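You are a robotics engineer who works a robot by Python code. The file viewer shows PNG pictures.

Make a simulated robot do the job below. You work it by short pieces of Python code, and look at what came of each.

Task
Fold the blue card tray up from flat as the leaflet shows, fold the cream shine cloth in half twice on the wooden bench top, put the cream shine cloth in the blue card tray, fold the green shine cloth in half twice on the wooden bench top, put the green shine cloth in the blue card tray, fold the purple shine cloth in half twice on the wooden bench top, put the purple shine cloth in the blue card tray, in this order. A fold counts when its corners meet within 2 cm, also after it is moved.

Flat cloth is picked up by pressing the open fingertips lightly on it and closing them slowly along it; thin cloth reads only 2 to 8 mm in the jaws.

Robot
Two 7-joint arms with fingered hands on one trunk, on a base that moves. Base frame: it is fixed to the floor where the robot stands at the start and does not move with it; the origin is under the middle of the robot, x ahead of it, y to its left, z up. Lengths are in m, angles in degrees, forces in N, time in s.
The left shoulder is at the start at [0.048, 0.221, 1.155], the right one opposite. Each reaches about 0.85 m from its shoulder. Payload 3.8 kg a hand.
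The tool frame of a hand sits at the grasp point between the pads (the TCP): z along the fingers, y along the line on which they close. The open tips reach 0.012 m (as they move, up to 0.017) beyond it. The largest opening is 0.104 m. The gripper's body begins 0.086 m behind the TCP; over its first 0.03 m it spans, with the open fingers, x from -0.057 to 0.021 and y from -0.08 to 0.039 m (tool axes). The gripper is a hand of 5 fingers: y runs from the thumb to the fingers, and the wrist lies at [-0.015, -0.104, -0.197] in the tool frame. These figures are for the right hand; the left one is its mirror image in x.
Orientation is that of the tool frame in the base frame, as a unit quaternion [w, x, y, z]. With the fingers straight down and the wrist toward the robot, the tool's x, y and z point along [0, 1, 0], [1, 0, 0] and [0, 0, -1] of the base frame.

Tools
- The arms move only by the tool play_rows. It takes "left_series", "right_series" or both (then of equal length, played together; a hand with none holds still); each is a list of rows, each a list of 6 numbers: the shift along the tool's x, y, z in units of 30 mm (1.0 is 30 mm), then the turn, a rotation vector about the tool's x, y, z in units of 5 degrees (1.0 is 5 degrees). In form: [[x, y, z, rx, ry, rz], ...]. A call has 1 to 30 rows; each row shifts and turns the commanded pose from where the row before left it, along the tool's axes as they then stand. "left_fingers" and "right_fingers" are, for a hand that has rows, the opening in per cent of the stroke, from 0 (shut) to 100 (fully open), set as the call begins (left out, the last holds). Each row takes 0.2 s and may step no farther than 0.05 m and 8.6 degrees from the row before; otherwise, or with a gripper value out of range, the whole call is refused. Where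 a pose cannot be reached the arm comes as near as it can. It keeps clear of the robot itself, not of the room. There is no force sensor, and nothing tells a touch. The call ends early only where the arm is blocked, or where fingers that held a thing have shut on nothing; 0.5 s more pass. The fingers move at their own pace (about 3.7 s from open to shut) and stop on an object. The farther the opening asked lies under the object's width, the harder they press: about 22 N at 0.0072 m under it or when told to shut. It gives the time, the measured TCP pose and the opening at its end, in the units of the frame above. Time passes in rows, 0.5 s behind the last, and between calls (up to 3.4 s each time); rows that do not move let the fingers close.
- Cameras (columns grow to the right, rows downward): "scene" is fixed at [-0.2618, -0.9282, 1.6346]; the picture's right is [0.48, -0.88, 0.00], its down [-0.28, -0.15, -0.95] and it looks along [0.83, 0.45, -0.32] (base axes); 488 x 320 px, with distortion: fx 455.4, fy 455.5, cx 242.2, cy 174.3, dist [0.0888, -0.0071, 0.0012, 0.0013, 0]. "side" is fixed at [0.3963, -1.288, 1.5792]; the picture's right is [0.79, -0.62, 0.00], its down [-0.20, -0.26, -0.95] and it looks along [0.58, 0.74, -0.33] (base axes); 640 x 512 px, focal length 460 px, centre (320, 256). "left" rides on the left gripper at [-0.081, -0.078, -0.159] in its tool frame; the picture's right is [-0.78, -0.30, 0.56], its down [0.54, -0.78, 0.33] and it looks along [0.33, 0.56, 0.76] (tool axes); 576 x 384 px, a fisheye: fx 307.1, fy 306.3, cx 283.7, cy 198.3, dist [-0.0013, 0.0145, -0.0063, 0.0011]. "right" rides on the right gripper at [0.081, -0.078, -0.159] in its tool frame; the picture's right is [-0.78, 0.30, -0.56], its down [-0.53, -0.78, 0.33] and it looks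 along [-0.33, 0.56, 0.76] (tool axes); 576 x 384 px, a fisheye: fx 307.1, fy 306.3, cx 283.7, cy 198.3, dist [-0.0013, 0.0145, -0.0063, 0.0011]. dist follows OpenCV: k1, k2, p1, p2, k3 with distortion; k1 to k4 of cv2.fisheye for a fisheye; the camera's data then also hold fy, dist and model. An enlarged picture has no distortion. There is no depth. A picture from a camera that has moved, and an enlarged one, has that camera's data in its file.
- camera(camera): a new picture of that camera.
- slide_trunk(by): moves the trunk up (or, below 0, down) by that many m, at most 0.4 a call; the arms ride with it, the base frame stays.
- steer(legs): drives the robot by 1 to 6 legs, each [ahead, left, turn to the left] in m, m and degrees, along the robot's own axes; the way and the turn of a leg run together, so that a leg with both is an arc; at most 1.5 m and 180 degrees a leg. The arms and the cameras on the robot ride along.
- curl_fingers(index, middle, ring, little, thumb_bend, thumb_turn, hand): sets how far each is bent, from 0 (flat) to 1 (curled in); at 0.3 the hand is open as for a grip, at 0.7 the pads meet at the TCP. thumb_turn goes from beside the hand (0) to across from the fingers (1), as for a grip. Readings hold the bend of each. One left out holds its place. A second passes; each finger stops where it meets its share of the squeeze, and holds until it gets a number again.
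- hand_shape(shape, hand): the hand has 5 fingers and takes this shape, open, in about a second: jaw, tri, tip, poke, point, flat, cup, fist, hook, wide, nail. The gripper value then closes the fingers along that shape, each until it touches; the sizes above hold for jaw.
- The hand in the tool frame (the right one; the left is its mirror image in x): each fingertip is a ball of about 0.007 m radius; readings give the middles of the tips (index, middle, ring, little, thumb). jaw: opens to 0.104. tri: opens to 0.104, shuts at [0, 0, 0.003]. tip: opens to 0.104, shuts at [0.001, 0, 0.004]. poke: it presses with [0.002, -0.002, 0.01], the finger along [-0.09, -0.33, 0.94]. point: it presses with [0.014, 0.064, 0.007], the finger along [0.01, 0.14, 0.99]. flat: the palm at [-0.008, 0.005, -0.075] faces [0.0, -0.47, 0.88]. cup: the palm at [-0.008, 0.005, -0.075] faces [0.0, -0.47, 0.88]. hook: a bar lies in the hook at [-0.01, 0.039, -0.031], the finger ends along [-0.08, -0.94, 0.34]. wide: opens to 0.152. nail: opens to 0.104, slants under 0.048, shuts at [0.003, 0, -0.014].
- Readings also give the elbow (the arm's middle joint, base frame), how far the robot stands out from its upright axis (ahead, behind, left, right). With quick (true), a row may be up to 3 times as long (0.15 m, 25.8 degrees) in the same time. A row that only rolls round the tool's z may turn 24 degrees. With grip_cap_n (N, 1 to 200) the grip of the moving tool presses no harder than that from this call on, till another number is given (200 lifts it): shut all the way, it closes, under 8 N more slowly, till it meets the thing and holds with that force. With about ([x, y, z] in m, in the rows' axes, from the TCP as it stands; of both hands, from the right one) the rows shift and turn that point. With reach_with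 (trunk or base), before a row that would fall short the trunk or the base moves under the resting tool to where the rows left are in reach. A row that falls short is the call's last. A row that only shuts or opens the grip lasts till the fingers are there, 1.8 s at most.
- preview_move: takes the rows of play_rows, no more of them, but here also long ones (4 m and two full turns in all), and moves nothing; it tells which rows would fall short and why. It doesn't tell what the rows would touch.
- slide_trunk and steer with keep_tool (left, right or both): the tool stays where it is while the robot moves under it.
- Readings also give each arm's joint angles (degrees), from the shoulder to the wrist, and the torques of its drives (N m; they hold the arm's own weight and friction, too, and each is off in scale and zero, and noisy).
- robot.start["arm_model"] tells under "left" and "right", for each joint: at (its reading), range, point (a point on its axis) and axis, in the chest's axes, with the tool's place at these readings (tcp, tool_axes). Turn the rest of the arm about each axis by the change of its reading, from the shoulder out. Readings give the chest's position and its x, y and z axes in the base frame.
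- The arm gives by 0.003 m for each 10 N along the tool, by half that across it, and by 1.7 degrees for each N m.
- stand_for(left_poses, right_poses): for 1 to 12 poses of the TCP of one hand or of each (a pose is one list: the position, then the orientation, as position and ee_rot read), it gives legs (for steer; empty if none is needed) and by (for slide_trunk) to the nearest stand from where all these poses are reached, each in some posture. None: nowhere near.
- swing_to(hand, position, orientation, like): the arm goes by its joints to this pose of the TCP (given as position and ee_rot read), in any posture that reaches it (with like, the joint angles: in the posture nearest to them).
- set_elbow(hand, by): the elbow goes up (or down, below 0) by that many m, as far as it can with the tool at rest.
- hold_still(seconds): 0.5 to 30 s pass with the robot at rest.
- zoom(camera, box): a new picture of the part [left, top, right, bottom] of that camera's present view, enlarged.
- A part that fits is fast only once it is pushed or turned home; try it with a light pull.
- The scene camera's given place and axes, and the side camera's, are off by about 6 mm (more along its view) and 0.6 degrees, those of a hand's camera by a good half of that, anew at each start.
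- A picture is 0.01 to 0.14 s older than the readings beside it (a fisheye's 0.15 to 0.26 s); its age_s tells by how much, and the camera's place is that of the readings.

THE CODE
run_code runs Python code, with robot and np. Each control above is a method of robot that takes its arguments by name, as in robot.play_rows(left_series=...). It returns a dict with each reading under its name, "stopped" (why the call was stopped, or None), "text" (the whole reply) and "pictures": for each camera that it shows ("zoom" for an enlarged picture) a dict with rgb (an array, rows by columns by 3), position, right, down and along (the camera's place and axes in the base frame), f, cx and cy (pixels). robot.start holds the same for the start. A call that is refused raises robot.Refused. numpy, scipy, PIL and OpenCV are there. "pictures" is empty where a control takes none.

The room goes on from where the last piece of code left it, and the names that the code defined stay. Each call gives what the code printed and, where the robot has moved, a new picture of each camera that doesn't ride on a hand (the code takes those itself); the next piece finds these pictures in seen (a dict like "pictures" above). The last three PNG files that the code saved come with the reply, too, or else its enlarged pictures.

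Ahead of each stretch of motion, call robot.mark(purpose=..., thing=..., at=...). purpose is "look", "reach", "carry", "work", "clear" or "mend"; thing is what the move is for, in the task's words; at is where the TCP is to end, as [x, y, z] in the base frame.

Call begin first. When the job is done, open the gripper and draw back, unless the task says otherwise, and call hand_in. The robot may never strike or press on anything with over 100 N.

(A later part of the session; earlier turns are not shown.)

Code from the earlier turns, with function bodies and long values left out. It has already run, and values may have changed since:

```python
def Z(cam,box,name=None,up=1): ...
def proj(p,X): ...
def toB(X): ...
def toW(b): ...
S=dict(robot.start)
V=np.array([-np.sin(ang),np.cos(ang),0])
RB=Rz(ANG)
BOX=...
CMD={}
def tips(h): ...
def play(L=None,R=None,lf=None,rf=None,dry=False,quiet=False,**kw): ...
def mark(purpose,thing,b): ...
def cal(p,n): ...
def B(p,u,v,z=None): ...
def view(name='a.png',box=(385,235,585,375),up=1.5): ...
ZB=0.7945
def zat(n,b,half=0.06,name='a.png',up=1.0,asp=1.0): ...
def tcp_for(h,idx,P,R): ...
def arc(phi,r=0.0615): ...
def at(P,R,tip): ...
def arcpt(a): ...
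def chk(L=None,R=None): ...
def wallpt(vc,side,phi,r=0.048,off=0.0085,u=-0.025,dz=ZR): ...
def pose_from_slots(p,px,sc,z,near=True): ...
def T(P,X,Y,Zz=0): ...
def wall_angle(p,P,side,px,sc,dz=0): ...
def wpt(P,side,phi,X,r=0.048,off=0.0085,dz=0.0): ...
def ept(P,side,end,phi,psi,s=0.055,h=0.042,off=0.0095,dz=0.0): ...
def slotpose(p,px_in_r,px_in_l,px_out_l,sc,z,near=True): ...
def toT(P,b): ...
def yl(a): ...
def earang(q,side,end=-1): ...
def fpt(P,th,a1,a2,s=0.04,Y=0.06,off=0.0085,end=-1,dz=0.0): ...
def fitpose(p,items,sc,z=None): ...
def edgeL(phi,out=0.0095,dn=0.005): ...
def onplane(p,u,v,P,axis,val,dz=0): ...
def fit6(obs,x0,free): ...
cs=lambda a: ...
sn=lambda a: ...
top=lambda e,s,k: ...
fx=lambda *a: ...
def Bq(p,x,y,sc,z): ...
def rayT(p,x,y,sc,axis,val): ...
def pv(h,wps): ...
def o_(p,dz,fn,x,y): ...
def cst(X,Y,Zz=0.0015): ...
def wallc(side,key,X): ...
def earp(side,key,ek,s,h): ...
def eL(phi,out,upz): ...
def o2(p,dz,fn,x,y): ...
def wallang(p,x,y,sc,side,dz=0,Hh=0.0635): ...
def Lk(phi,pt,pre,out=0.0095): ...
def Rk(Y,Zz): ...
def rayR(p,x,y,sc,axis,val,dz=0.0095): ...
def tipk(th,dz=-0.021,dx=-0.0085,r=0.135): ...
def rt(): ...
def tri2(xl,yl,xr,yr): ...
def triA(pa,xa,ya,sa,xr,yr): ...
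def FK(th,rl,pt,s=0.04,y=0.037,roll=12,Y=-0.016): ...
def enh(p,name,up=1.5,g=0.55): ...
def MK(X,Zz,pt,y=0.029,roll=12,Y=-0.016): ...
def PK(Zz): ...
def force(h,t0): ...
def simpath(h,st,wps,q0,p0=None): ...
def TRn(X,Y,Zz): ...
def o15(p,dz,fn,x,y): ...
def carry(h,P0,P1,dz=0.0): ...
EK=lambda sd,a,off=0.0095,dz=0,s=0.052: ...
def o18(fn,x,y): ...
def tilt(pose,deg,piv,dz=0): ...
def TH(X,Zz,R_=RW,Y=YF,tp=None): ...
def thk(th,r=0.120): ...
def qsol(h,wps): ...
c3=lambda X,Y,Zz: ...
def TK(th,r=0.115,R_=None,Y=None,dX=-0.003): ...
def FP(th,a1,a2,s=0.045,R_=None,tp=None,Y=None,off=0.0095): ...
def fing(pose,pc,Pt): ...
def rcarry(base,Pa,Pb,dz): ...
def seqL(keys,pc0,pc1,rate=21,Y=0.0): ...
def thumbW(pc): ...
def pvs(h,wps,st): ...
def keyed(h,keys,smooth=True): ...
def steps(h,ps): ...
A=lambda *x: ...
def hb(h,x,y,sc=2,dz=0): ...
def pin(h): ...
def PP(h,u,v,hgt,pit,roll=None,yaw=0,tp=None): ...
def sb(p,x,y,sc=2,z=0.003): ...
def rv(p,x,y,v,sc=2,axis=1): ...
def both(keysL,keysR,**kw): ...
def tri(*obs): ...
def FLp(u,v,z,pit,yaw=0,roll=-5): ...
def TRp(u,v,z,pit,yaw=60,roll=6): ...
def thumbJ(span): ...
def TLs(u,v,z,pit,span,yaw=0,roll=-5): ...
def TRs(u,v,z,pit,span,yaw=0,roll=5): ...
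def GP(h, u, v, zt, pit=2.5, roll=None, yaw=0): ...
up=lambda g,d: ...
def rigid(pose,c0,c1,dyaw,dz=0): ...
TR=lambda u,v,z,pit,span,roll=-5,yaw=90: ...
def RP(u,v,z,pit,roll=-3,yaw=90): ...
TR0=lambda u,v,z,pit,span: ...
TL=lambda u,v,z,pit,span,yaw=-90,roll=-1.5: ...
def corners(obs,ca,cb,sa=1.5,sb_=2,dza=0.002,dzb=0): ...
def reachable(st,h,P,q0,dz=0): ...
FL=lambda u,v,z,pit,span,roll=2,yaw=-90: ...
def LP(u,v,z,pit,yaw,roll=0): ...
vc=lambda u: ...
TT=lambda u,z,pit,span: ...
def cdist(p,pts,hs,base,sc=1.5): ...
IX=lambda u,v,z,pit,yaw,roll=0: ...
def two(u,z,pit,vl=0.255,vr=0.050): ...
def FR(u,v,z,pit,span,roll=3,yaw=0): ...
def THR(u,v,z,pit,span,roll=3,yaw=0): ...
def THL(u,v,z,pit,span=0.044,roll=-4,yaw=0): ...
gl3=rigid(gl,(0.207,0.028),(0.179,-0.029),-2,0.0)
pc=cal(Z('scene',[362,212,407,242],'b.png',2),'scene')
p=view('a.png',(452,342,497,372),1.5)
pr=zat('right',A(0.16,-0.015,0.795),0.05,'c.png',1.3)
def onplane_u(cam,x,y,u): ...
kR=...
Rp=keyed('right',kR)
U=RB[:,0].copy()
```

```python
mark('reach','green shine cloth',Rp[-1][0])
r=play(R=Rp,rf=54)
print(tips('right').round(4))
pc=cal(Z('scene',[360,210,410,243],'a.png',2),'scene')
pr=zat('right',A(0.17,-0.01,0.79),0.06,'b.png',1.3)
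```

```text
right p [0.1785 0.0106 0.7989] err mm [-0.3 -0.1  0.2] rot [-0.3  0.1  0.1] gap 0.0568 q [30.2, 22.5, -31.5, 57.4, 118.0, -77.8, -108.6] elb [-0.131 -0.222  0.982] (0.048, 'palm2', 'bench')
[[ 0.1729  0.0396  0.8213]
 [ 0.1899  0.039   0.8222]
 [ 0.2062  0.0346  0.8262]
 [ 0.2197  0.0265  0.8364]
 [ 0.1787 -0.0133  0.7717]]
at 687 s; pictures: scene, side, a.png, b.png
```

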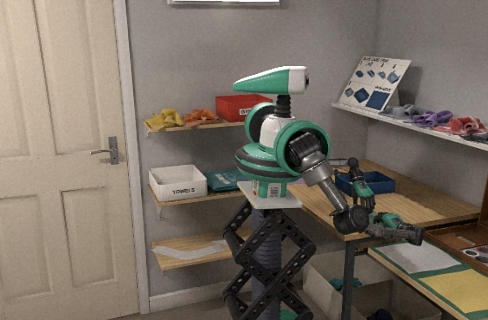

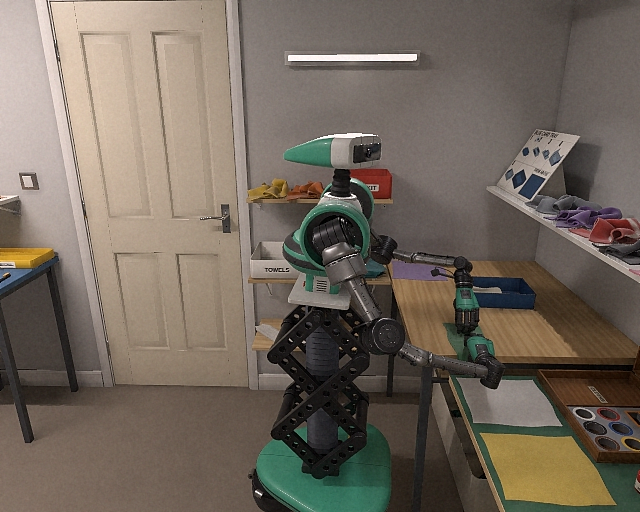

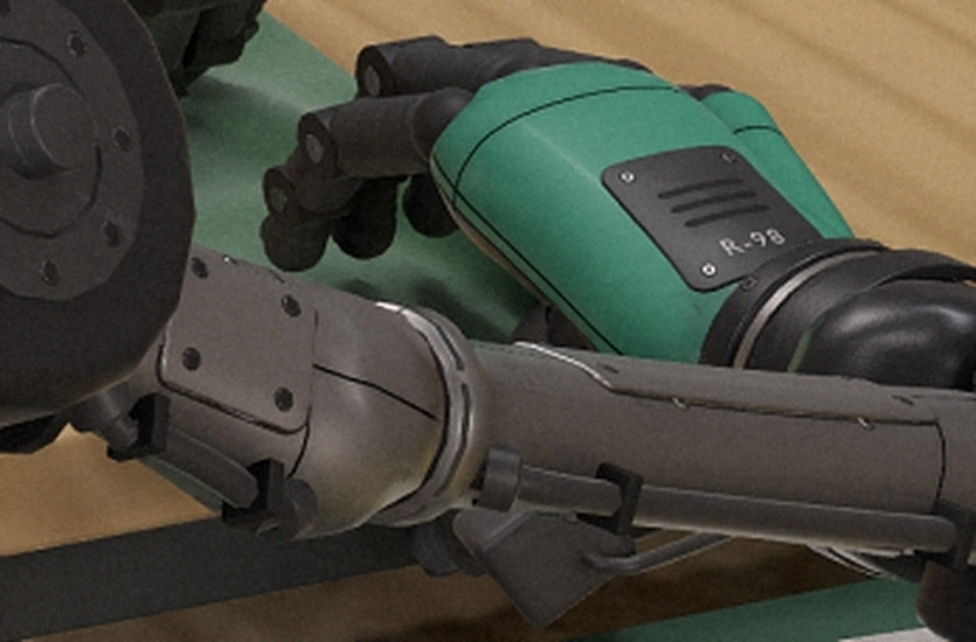

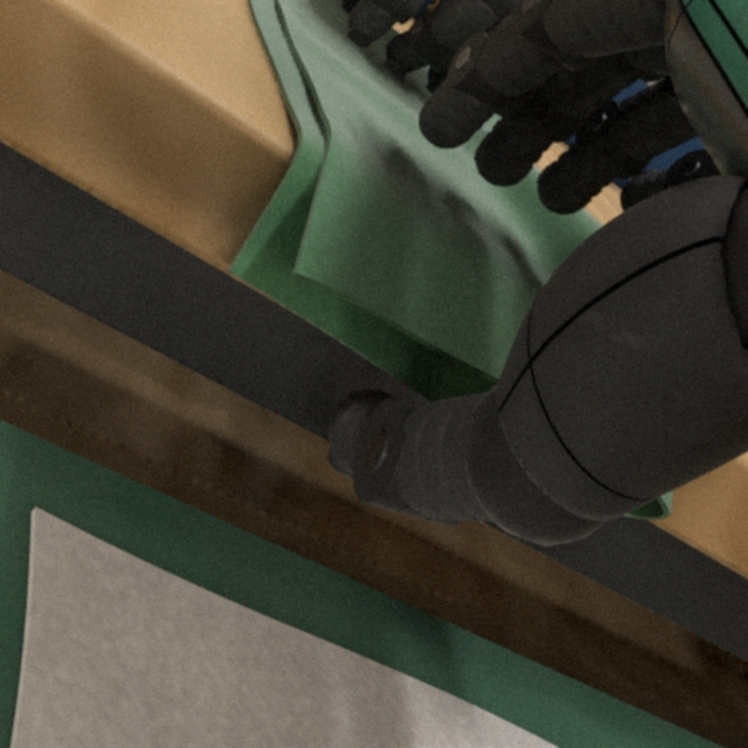

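```python
print([onplane_u(pr,x/1.3,y/1.3,0.179) for x,y in[(370,360),(400,378),(420,392),(450,408)]])
print([onplane_u(pr,x/1.3,y/1.3,0.134) for x,y in[(231,272),(295,273)]])
print((proj(pr,toW(tips('right')[4]))[0]*1.3).round(0), [(proj(pr,toW(A(0.179,v_,z_)))[0]*1.3).round(0) for v_,z_ in[(0.002,0.8015),(-0.019,0.787),(-0.012,0.782)]])
print(toB(pr['position']))
```

```text
[array([0.179 , 0.0001, 0.7775]), array([ 0.179 , -0.0119,  0.7832]), array([ 0.179 , -0.0194,  0.7865]), array([ 0.179 , -0.0287,  0.7913])]
[array([ 0.134 , -0.0243,  0.7902]), array([ 0.134 , -0.0423,  0.8034])]
[361. 425.] [array([446., 269.]), array([421., 389.]), array([396., 383.])]
[ 0.0846 -0.1482  0.8495]
at 687 s; pictures: none, as the robot has not moved
```

```python
zs=[0.776,0.783,0.790,0.795,0.800,0.803,0.806,0.808,0.809,0.809,0.809,0.809]
vs=[-0.0105,-0.0105,-0.011]+[-0.0115]*9
pits=np.linspace(45,38,12)
Rp=[TR(0.179,v_,z_,pt,max(0.016,0.07-0.0056*(i+1.6))) for i,(v_,z_,pt) in enumerate(zip(vs,zs,pits))]
mark('work','green shine cloth',Rp[-1][0])
if chk(R=Rp): play(R=Rp,rf=0)
print(tips('right').round(4),S['right_fingertips'])
pr=zat('right',A(0.17,-0.005,0.805),0.06,'b.png',1.3)
pl=zat('left',A(0.17,0.0,0.805),0.07,'c.png',1.3)
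p=view('a.png',(440,325,505,377),1.5)
```

```text
chk right err 0.0 (0.049, 'palm2', 'bench') [  30.   28.  -33.   67.  114.  -74. -101.] [-0.14  -0.246  0.991]
 armarm (0.134, 'palm2', 'palm2')
right p [ 0.1786 -0.0059  0.8174] err mm [-0.2  0.   0.9] rot [-0.1 -0.2 -0.1] gap 0.0 q [30.2, 29.1, -34.3, 68.0, 115.7, -73.0, -101.1] elb [-0.14  -0.251  0.993] (0.074, 'palm2', 'bench')
[[ 0.1723 -0.0003  0.8153]
 [ 0.192  -0.0032  0.8159]
 [ 0.2062 -0.0074  0.819 ]
 [ 0.2199 -0.0138  0.8316]
 [ 0.1784 -0.0116  0.8081]] [[0.0067, 0.0032, 0.0045], [-0.0131, 0.0012, 0.0041], [-0.0277, -0.0002, 0.0004], [-0.0426, 0.0024, -0.0122], [0.0006, -0.0102, 0.0038]]
at 690 s; pictures: scene, side, b.png, c.png, a.png
```

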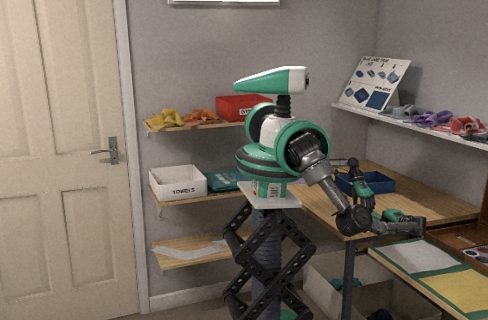

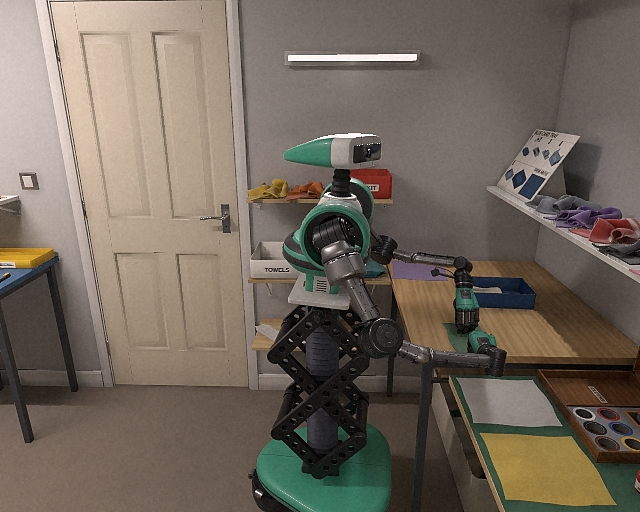

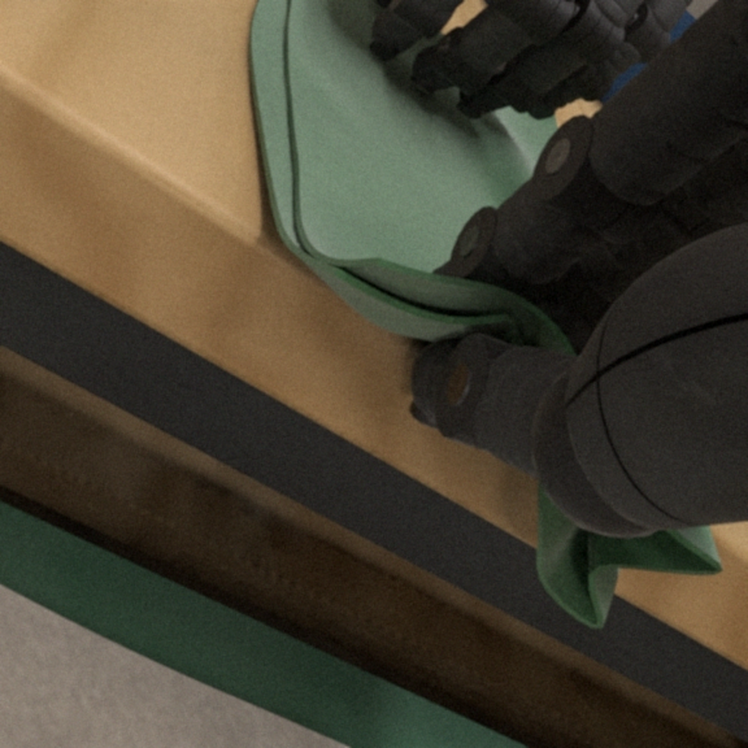

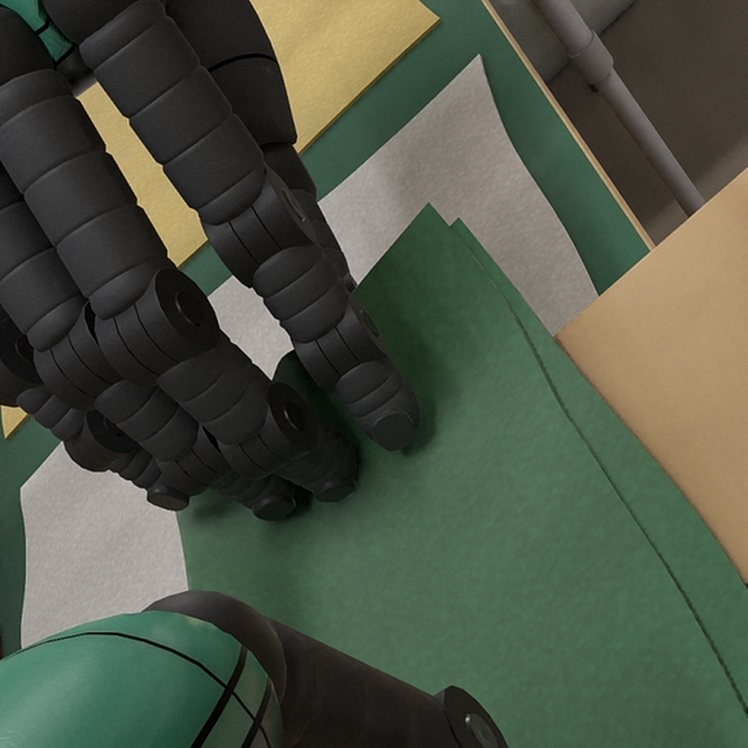

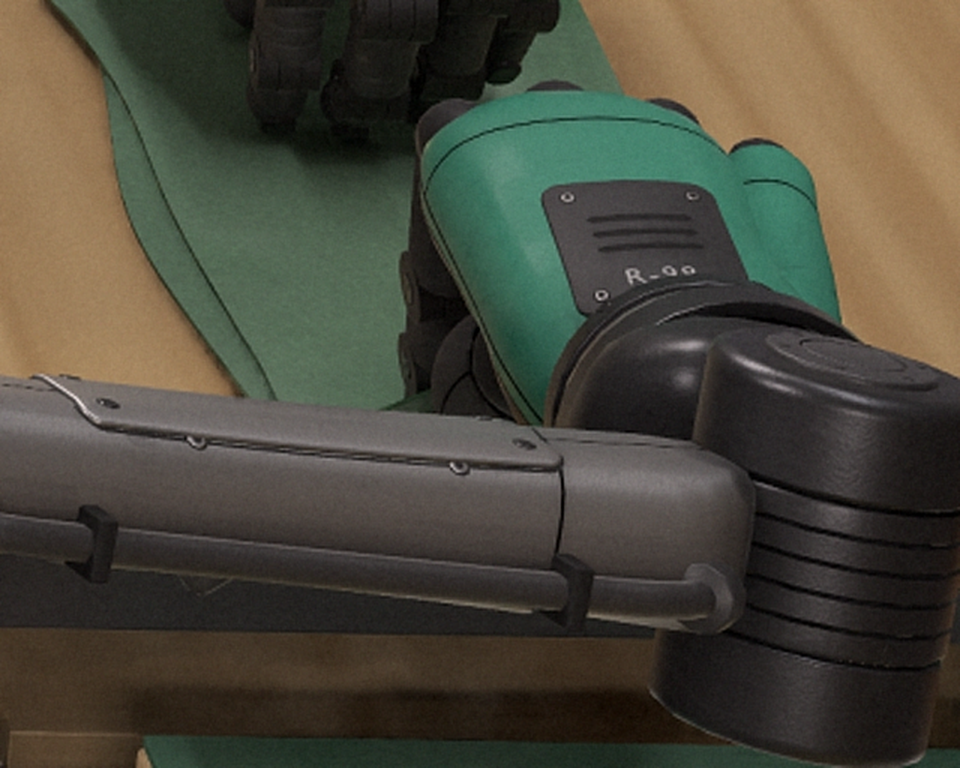

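```python
pr_=pin('right');print(pr_)
kR=[(4,RP(0.179,0.003,0.845,33,-5)),(9,RP(0.1795,0.045,0.886,23,-4)),(14,RP(0.180,0.10,0.897,10,-2)),(20,RP(0.180,0.165,0.862,-4,0))]
gl4=up(GP('left',0.18,0.335,0.806,8,-1.5,-90),0.06)
kL=[(7,gl3),(10,up(gl3,0.03)),(20,gl4)]
mark('work','green shine cloth',kR[-1][1][0])
r=both(kL,kR)
ps=cal(Z('scene',[330,180,400,232],'a.png',2),'scene')
p1=zat('left',A(0.16,0.19,0.82),0.08,'b.png',1.5)
p2=zat('right',A(0.16,0.18,0.82),0.085,'c.png',1.5)
```

```text
[-0.0013 -0.004   0.004 ]
(np.float64(0.0242), np.float64(1.1)) (np.float64(0.0159), np.float64(3.0))
 chk left err 0.0001 (0.063, 'palm2', 'bench') [ 21.  52. -18.  92.  97. -81. -74.] [-0.12   0.545  1.047]
 chk right err 0.0001 (0.078, 'palm2', 'bench') [ 57.  11. -65.  78.  72. -71. -41.] [-0.029 -0.163  1.053]
 armarm (0.047, 'palm2', 'palm2')
left p [0.1792 0.335  0.8701] err mm [-0.8 -0.   0.6] rot [0.1 0.1 0.1] gap 0.0376 q [20.4, 51.7, -17.3, 92.3, 96.7, -81.3, -73.3] elb [-0.12   0.545  1.046] (0.078, 'elb', 'upper')
right p [0.1787 0.1695 0.8657] err mm [ 0.   0.2 -0.1] rot [ 0.1 -0.3 -0.2] gap 0.0 q [56.3, 11.0, -64.3, 78.9, 71.1, -71.0, -40.9] elb [-0.03  -0.162  1.05 ] (0.121, 'palm2', 'bench')
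at 694 s; pictures: scene, side, a.png, b.png, c.png
```

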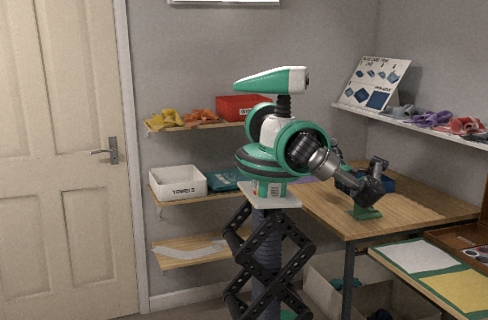

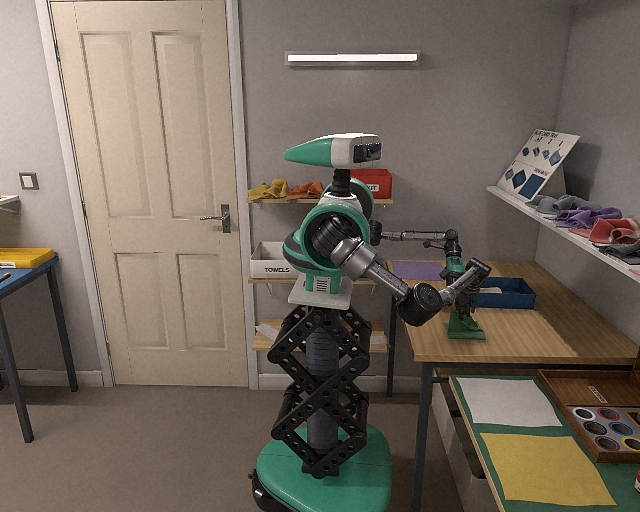

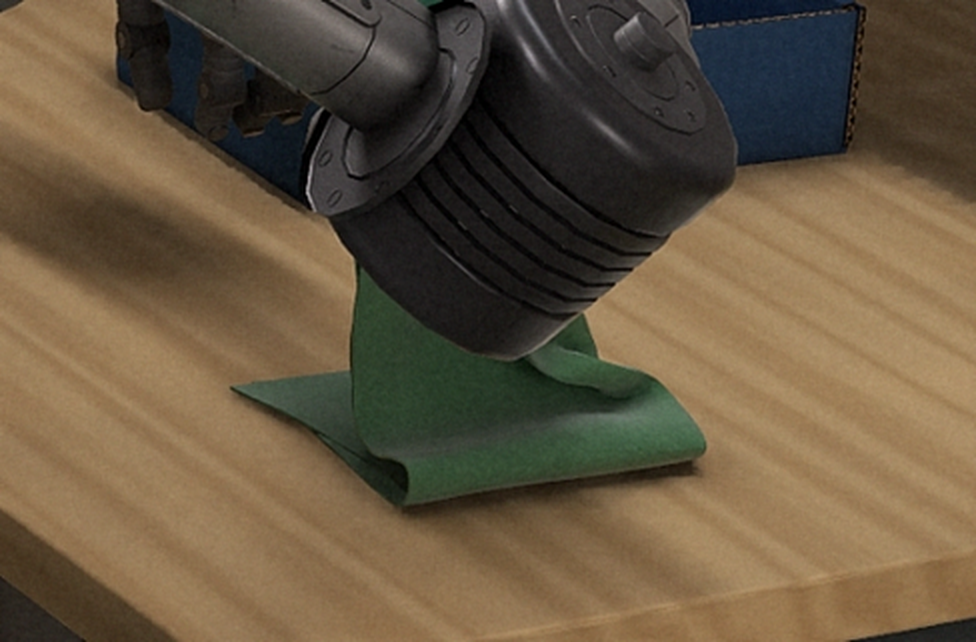

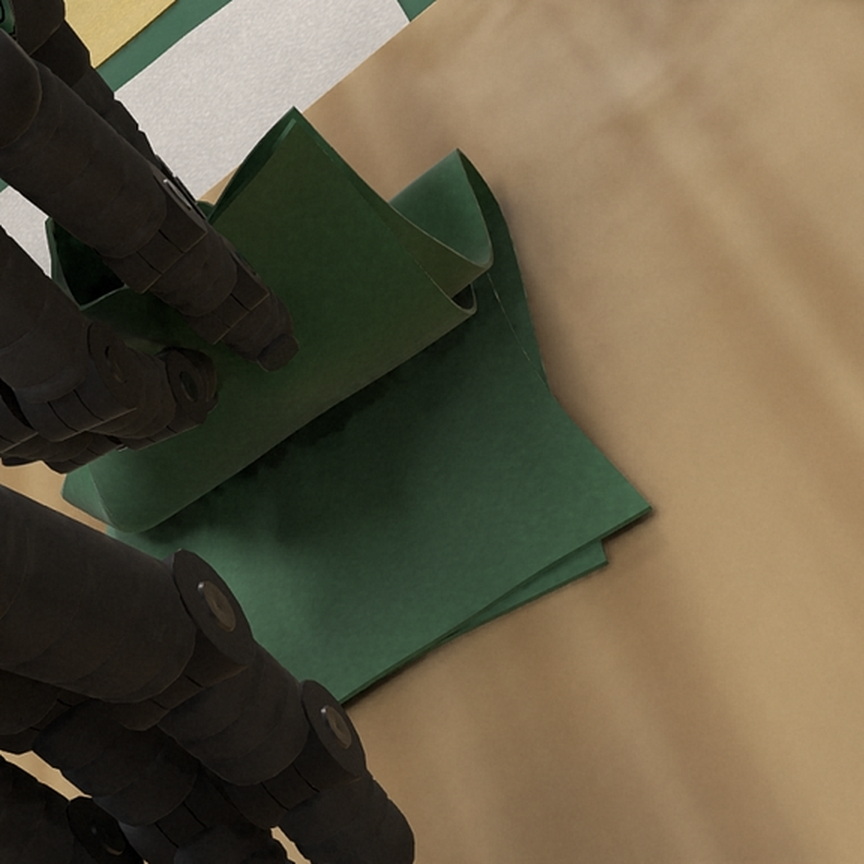

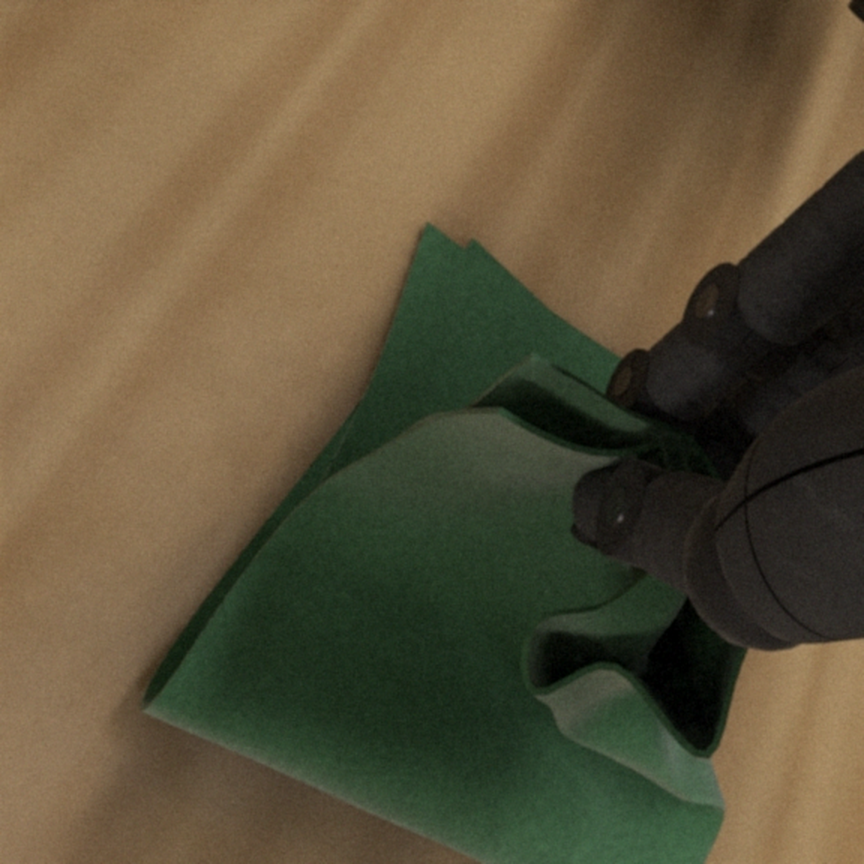

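```python
p=view('a.png',(435,300,500,352),1.5)
p3=zat('right',A(0.21,0.15,0.83),0.07,'b.png',1.3)
print('A2',B(p2,428/1.5,223/1.5,ZB+0.0115).round(4),'A1',B(p2,472/1.5,240/1.5,ZB+0.0095).round(4))
print('A2',B(p1,652/1.5,510/1.5,ZB+0.006).round(4),'A1',B(p1,607/1.5,563/1.5,ZB+0.003).round(4))
print('A2 tri',tri((p1,652/1.5,510/1.5,0.002),(p2,428/1.5,223/1.5,0.009)))
print('B1',tri((p1,294/1.5,107/1.5,0.002),(p2,500/1.5,408/1.5,0.009)),'B2',tri((p1,297/1.5,118/1.5,0.002),(p2,533/1.5,354/1.5,0.009)))
print('fold near',tri((p1,458/1.5,150/1.5,0.002),(p2,145/1.5,710/1.5,0.009)))
print(tips('right').round(4))
```

```text
A2 [0.1338 0.2186 0.806 ] A1 [0.1461 0.2225 0.804 ]
A2 [0.128  0.2179 0.8005] A1 [0.1406 0.2202 0.7975]
A2 tri [0.1307 0.2176 0.7987]
B1 [0.1428 0.1562 0.8767] B2 [0.1427 0.1657 0.8797]
fold near [0.1281 0.0987 0.8131]
[[0.172  0.1724 0.861 ]
 [0.1912 0.1689 0.8615]
 [0.2064 0.1692 0.8654]
 [0.2213 0.1726 0.8779]
 [0.178  0.1603 0.8633]]
at 694 s; pictures: a.png, b.png
```

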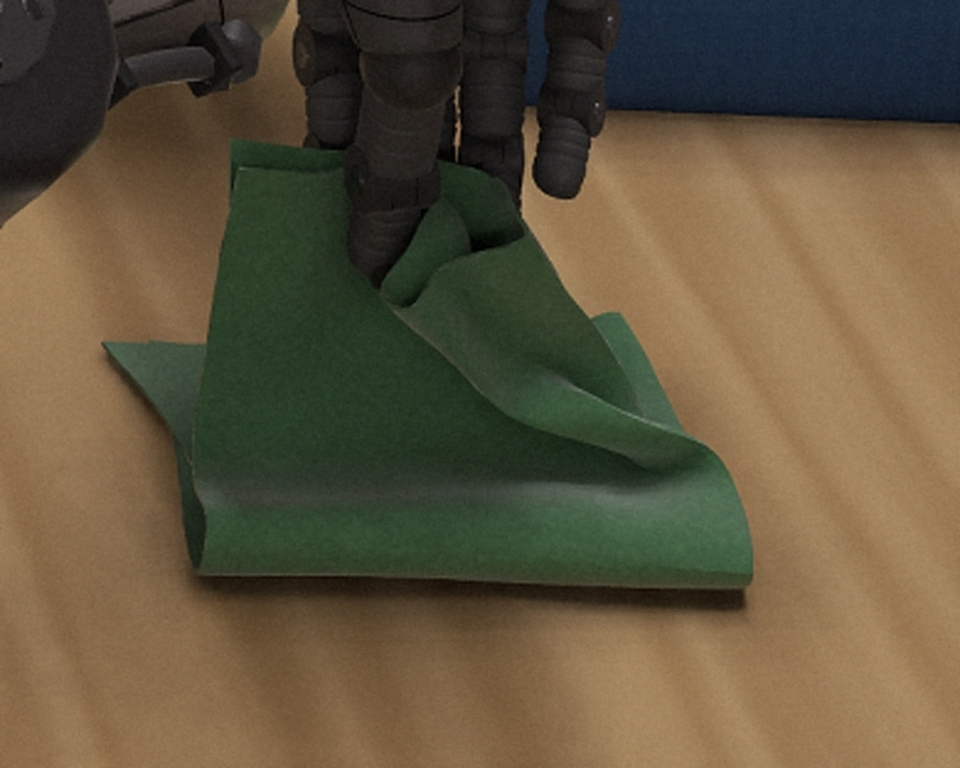

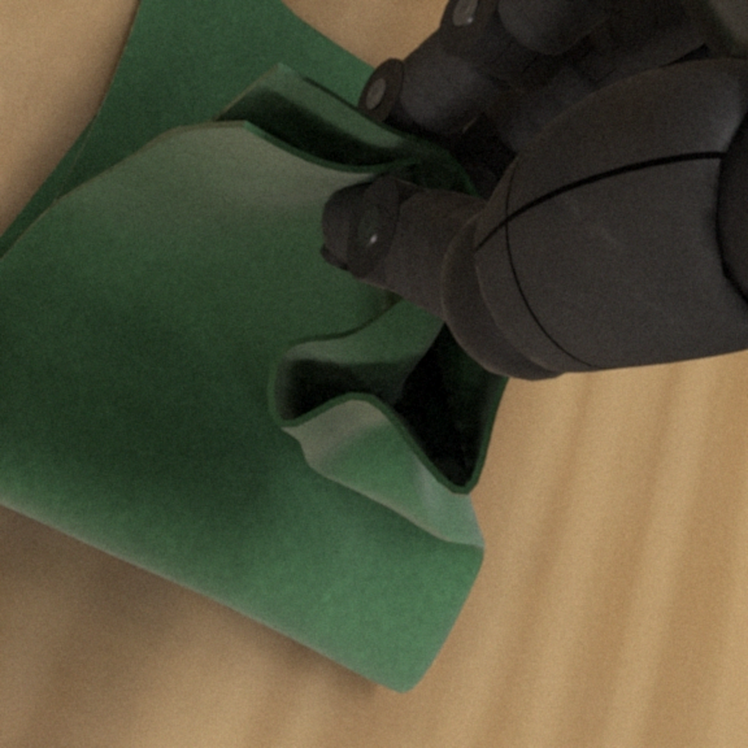

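```python
kR=[(3,RP(0.179,0.183,0.847,-15,0)),(7,RP(0.179,0.196,0.826,-30,0))]
mark('work','green shine cloth',kR[-1][1][0])
r=both(None,kR)
print(tips('right').round(4))
p=view('a.png',(435,300,500,352),1.5)
p1=zat('left',A(0.17,0.19,0.82),0.08,'b.png',1.5)
p2=zat('right',A(0.17,0.18,0.81),0.085,'c.png',1.5)
```

```text
(np.float64(0.0095), np.float64(4.7))
 chk right err 0.0 (0.068, 'palm2', 'bench') [ 65. -12. -78.  52.  60. -80. -34.] [-0.009 -0.048  1.089]
 armarm (0.028, 'palm2', 'palm2')
right p [0.1784 0.2012 0.8279] err mm [ 0.7 -0.3  0.4] rot [-0.2 -0.2 -0.2] gap 0.0 q [69.5, -10.8, -85.0, 52.6, 68.5, -76.9, -32.3] elb [-0.001 -0.052  1.104] (0.069, 'palm2', 'bench')
[[0.1717 0.2018 0.8224]
 [0.1909 0.1988 0.8244]
 [0.2061 0.2008 0.8277]
 [0.221  0.2093 0.8374]
 [0.1776 0.1919 0.8298]]
at 696 s; pictures: scene, side, a.png, b.png, c.png
```

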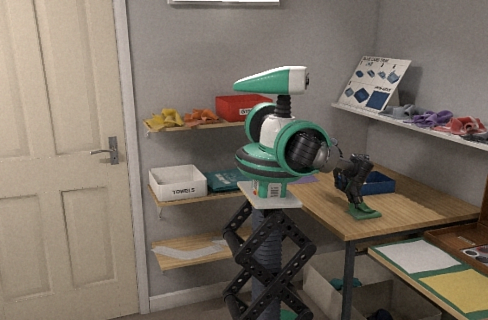

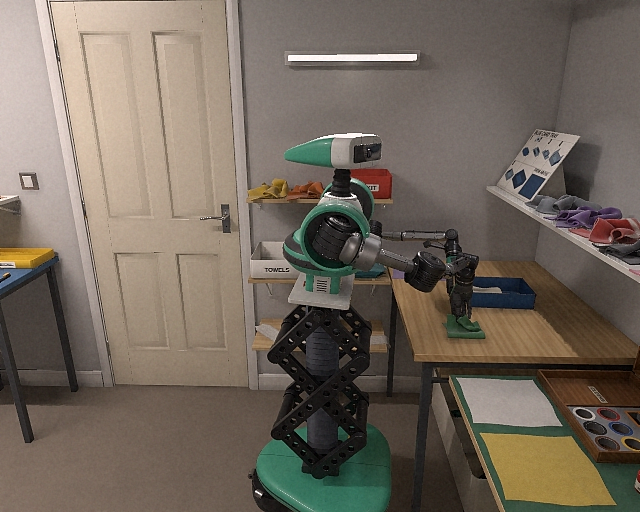

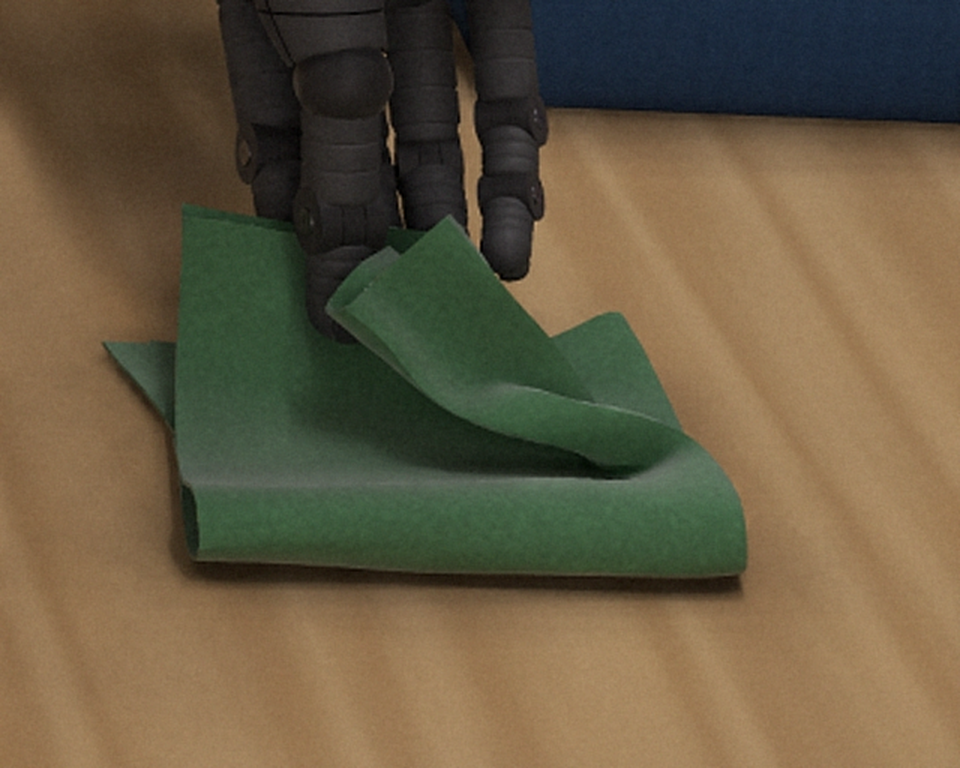

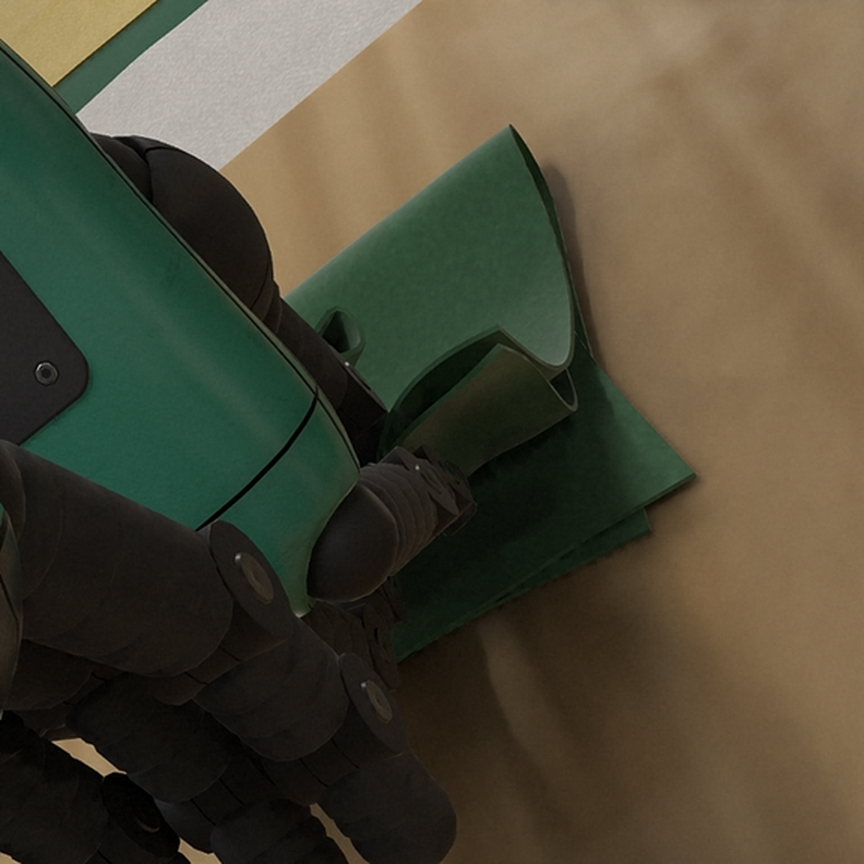

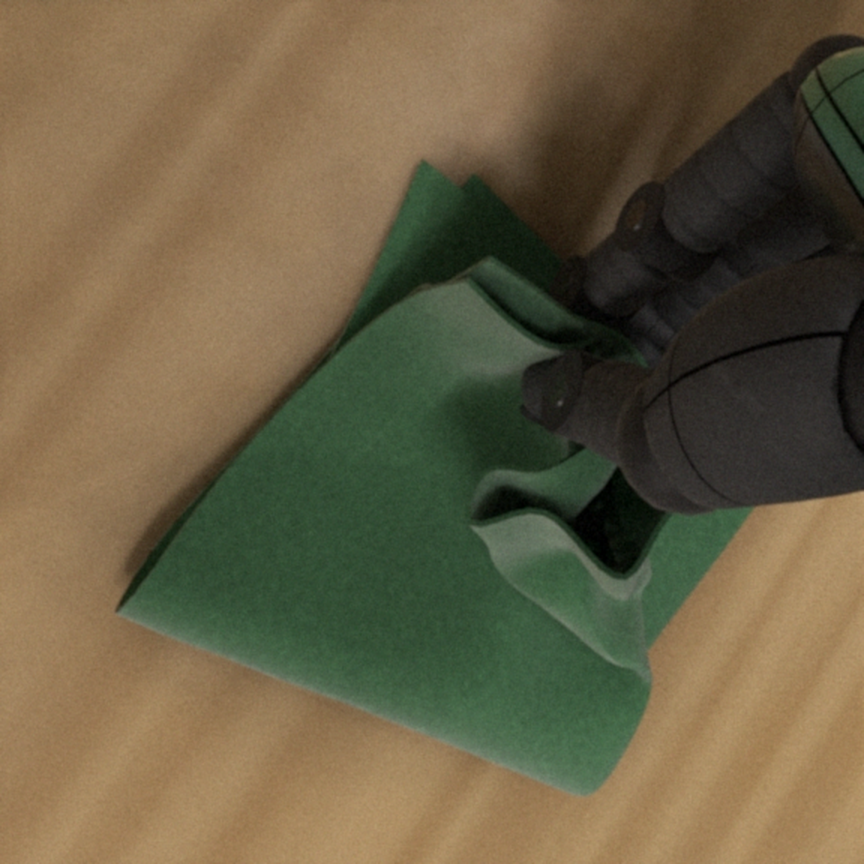

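```python
kR=[(3,TR0(0.178,0.193,0.8275,-17,0.027)),(7,TR0(0.178,0.198,0.826,-2,0.042))]
mark('clear','green shine cloth',kR[-1][1][0])
gl5=up(GP('left',0.18,0.36,0.806,10,-1.5,-90),0.045)
r=both([(5,gl5),(7,gl5)],kR,rf=27)
print(tips('right').round(4))
p=view('a.png',(435,300,500,352),1.5)
p1=zat('left',A(0.17,0.19,0.82),0.08,'b.png',1.5)
p2=zat('right',A(0.17,0.18,0.81),0.085,'c.png',1.5)
```

```text
(np.float64(0.0077), np.float64(0.5)) (np.float64(0.004), np.float64(5.0))
 chk left err 0.0001 (0.078, 'elb', 'upper') [ 19.  52. -15.  87. 100. -82. -80.] [-0.125  0.546  1.045]
 chk right err 0.0 (0.07, 'palm2', 'bench') [ 60.   4. -74.  68.  77. -60. -43.] [-0.018 -0.128  1.06 ]
 armarm (0.032, 'palm2', 'palm2')
left p [0.1797 0.3598 0.8547] err mm [-0.3 -0.2  0.2] rot [ 0.1 -0.   0.1] gap 0.0376 q [18.6, 51.9, -15.4, 87.4, 99.4, -82.2, -79.7] elb [-0.125  0.546  1.045] (0.078, 'elb', 'upper')
right p [0.178  0.2201 0.8278] err mm [-0.  -0.   0.1] rot [ 0.  -0.3 -0.2] gap 0.0294 q [64.1, 5.5, -80.8, 68.5, 82.2, -56.0, -41.3] elb [-0.01  -0.134  1.076] (0.084, 'palm2', 'bench')
[[0.1722 0.2415 0.823 ]
 [0.1885 0.2411 0.8232]
 [0.2051 0.2413 0.8279]
 [0.2198 0.244  0.839 ]
 [0.1782 0.1984 0.8255]]
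at 698 s; pictures: scene, side, a.png, b.png, c.png
```

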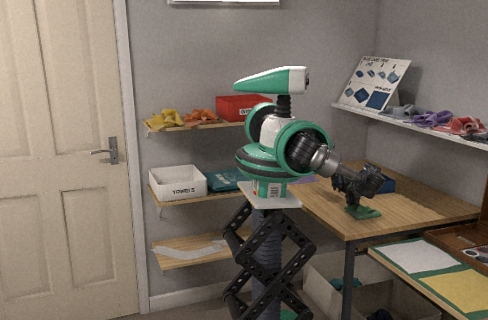

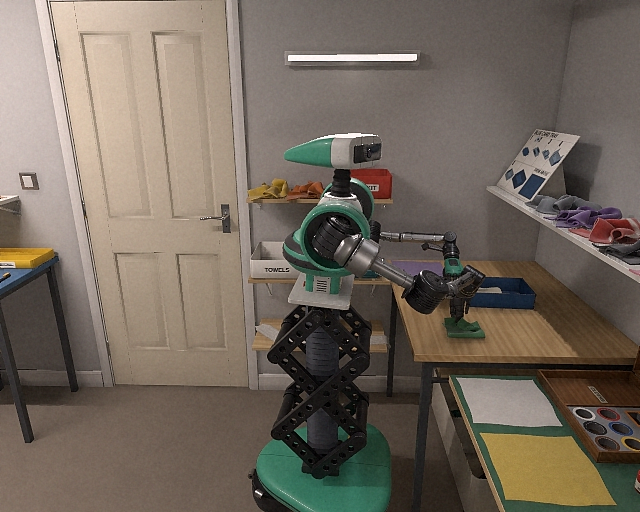

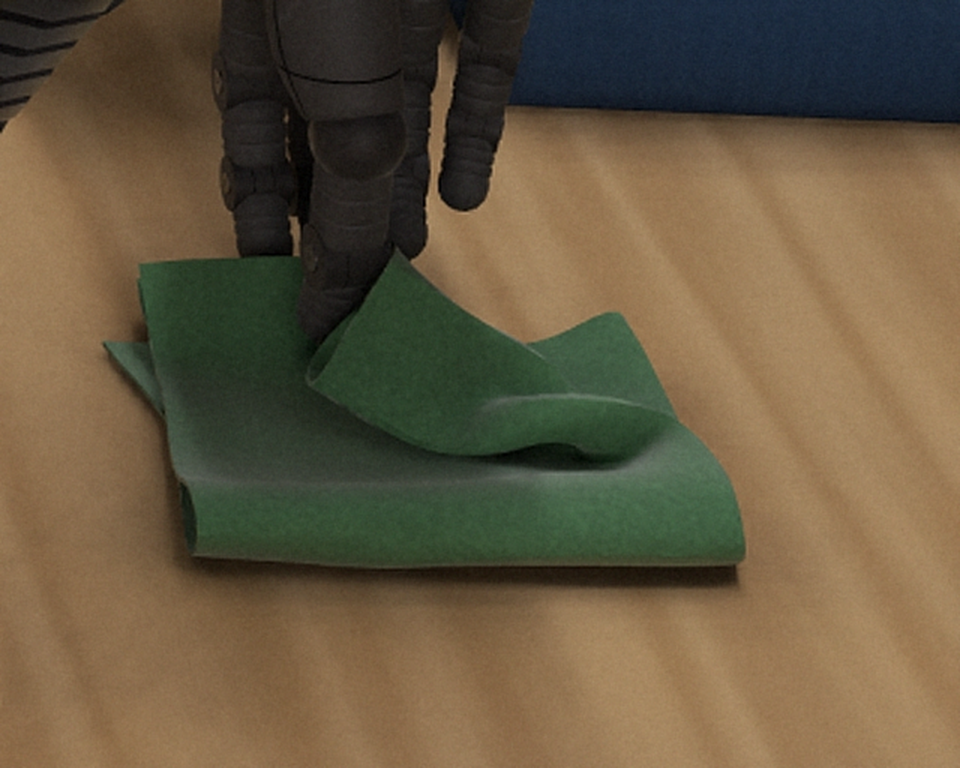

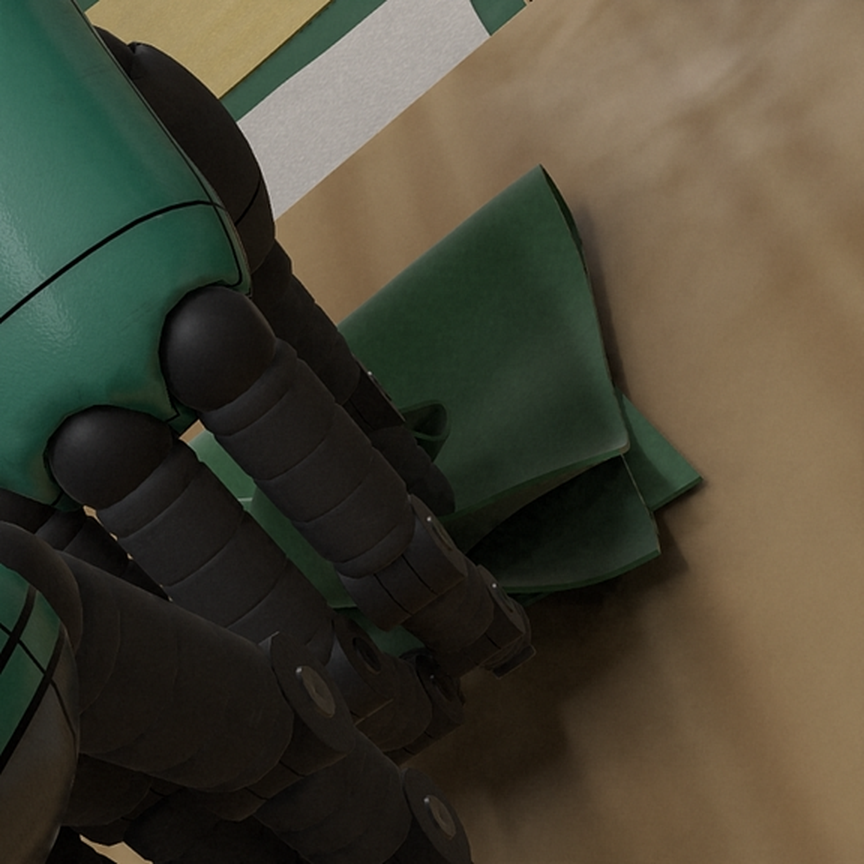

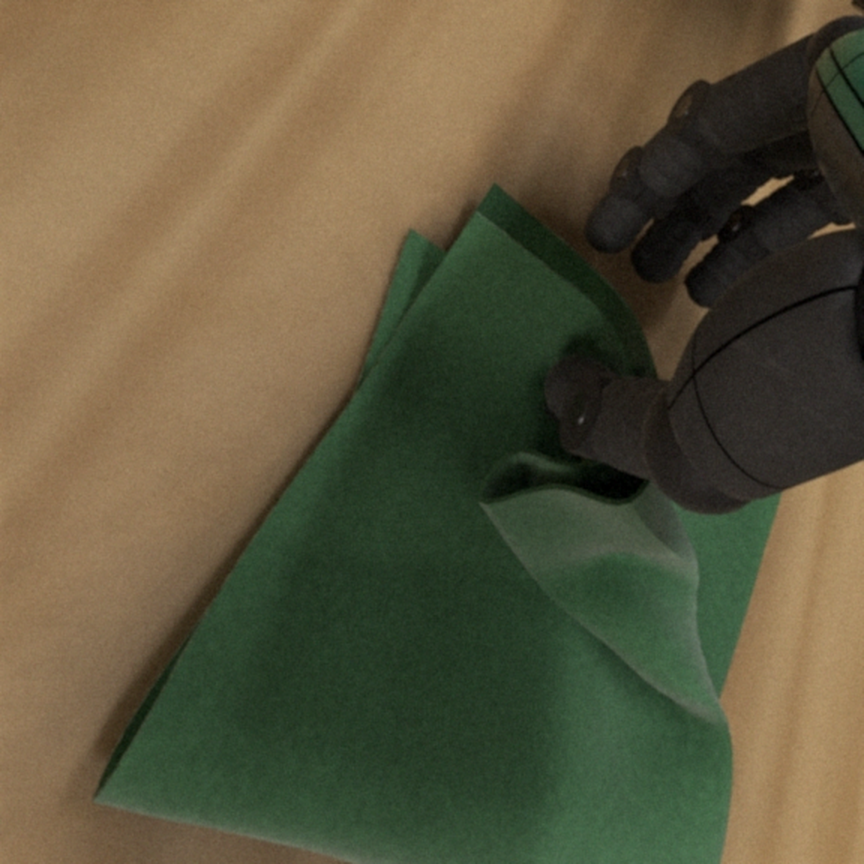

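```python
print('flap tip',tri((p,308/1.5,380/1.5,0),(p2,481/1.5,502/1.5,0.008)))
print('flap ridge',tri((p,397/1.5,249/1.5,0),(p2,640/1.5,495/1.5,0.008)))
print('apex',tri((p,676/1.5,417/1.5,0),(p2,722/1.5,720/1.5,0.008)))
print('B1',tri((p,140/1.5,264/1.5,0),(p2,478/1.5,212/1.5,0.008),(p1,628/1.5,450/1.5,0.002)))
print('B2',tri((p2,495/1.5,184/1.5,0.008),(p1,660/1.5,552/1.5,0.002)))
print('A2',tri((p,103/1.5,343/1.5,0),(p2,412/1.5,229/1.5,0.008),(p1,702/1.5,481/1.5,0.002)))
print('left far end',onplane_u(p,615/1.5,313/1.5,0.255))
ps=cal(Z('scene',[340,195,390,228],'a.png',2),'scene')
p3=zat('right',A(0.2,0.18,0.825),0.045,'b.png',1.3)
```

```text
flap tip [0.1678 0.1678 0.8163]
flap ridge [0.187  0.1772 0.846 ]
apex [0.247  0.1477 0.8169]
B1 [0.1376 0.2225 0.8188]
B2 [0.1417 0.2372 0.8071]
A2 [0.1301 0.2184 0.7993]
left far end [0.255  0.2203 0.8084]
at 698 s; pictures: a.png, b.png
```

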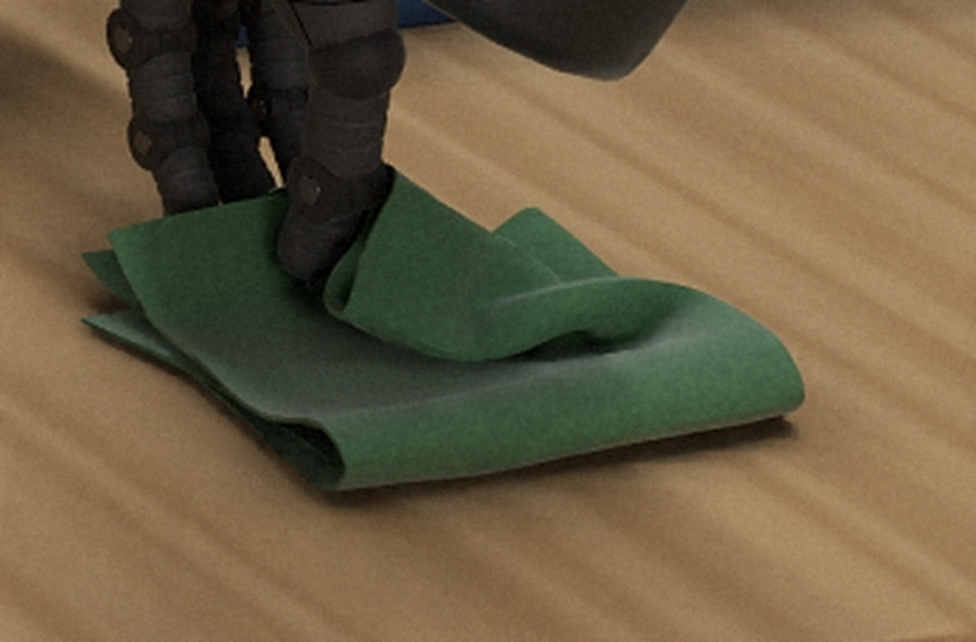

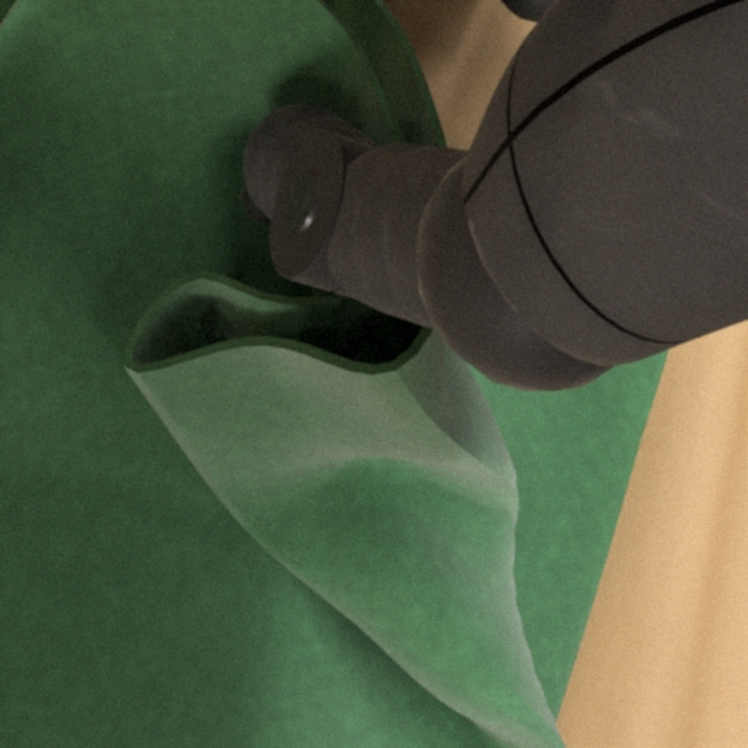

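```python
TS=lambda u,v,z,pit,span,yaw: TRs(u,v,z,pit,span,yaw,0)
kR=[(3,TS(0.166,0.192,0.831,4,0.057,84)),(7,TS(0.147,0.170,0.836,14,0.079,68)),(10,TS(0.148,0.155,0.828,21,0.095,55)),(12,TS(0.157,0.156,0.8235,24,0.098,50)),(18,TS(0.198,0.177,0.826,25,0.098,45))]
mark('mend','green shine cloth',kR[-1][1][0])
r=both(None,kR,rf=81)
print(tips('right').round(4))
p=view('a.png',(435,300,500,352),1.5)
p1=zat('left',A(0.18,0.19,0.82),0.085,'b.png',1.5)
p2=zat('right',A(0.18,0.18,0.81),0.09,'c.png',1.5)
```

```text
(np.float64(0.01), np.float64(5.3))
 chk right err 0.0 (0.085, 'palm2', 'bench') [ 40.  17. -65.  90.  23. -32.  18.] [-0.092 -0.185  0.993]
 armarm (0.066, 'palm2', 'palm2')
right p [0.2296 0.2081 0.8494] err mm [ 0.3 -0.2  0. ] rot [-0.1  0.2  0. ] gap 0.0838 q [39.8, 16.4, -64.1, 89.9, 23.8, -31.9, 17.0] elb [-0.093 -0.185  0.992] (0.099, 'palm2', 'bench')
[[0.2584 0.245  0.8662]
 [0.2698 0.2324 0.8669]
 [0.2808 0.2206 0.8699]
 [0.2877 0.2055 0.8841]
 [0.1983 0.1771 0.8257]]
at 702 s; pictures: scene, side, a.png, b.png, c.png
```

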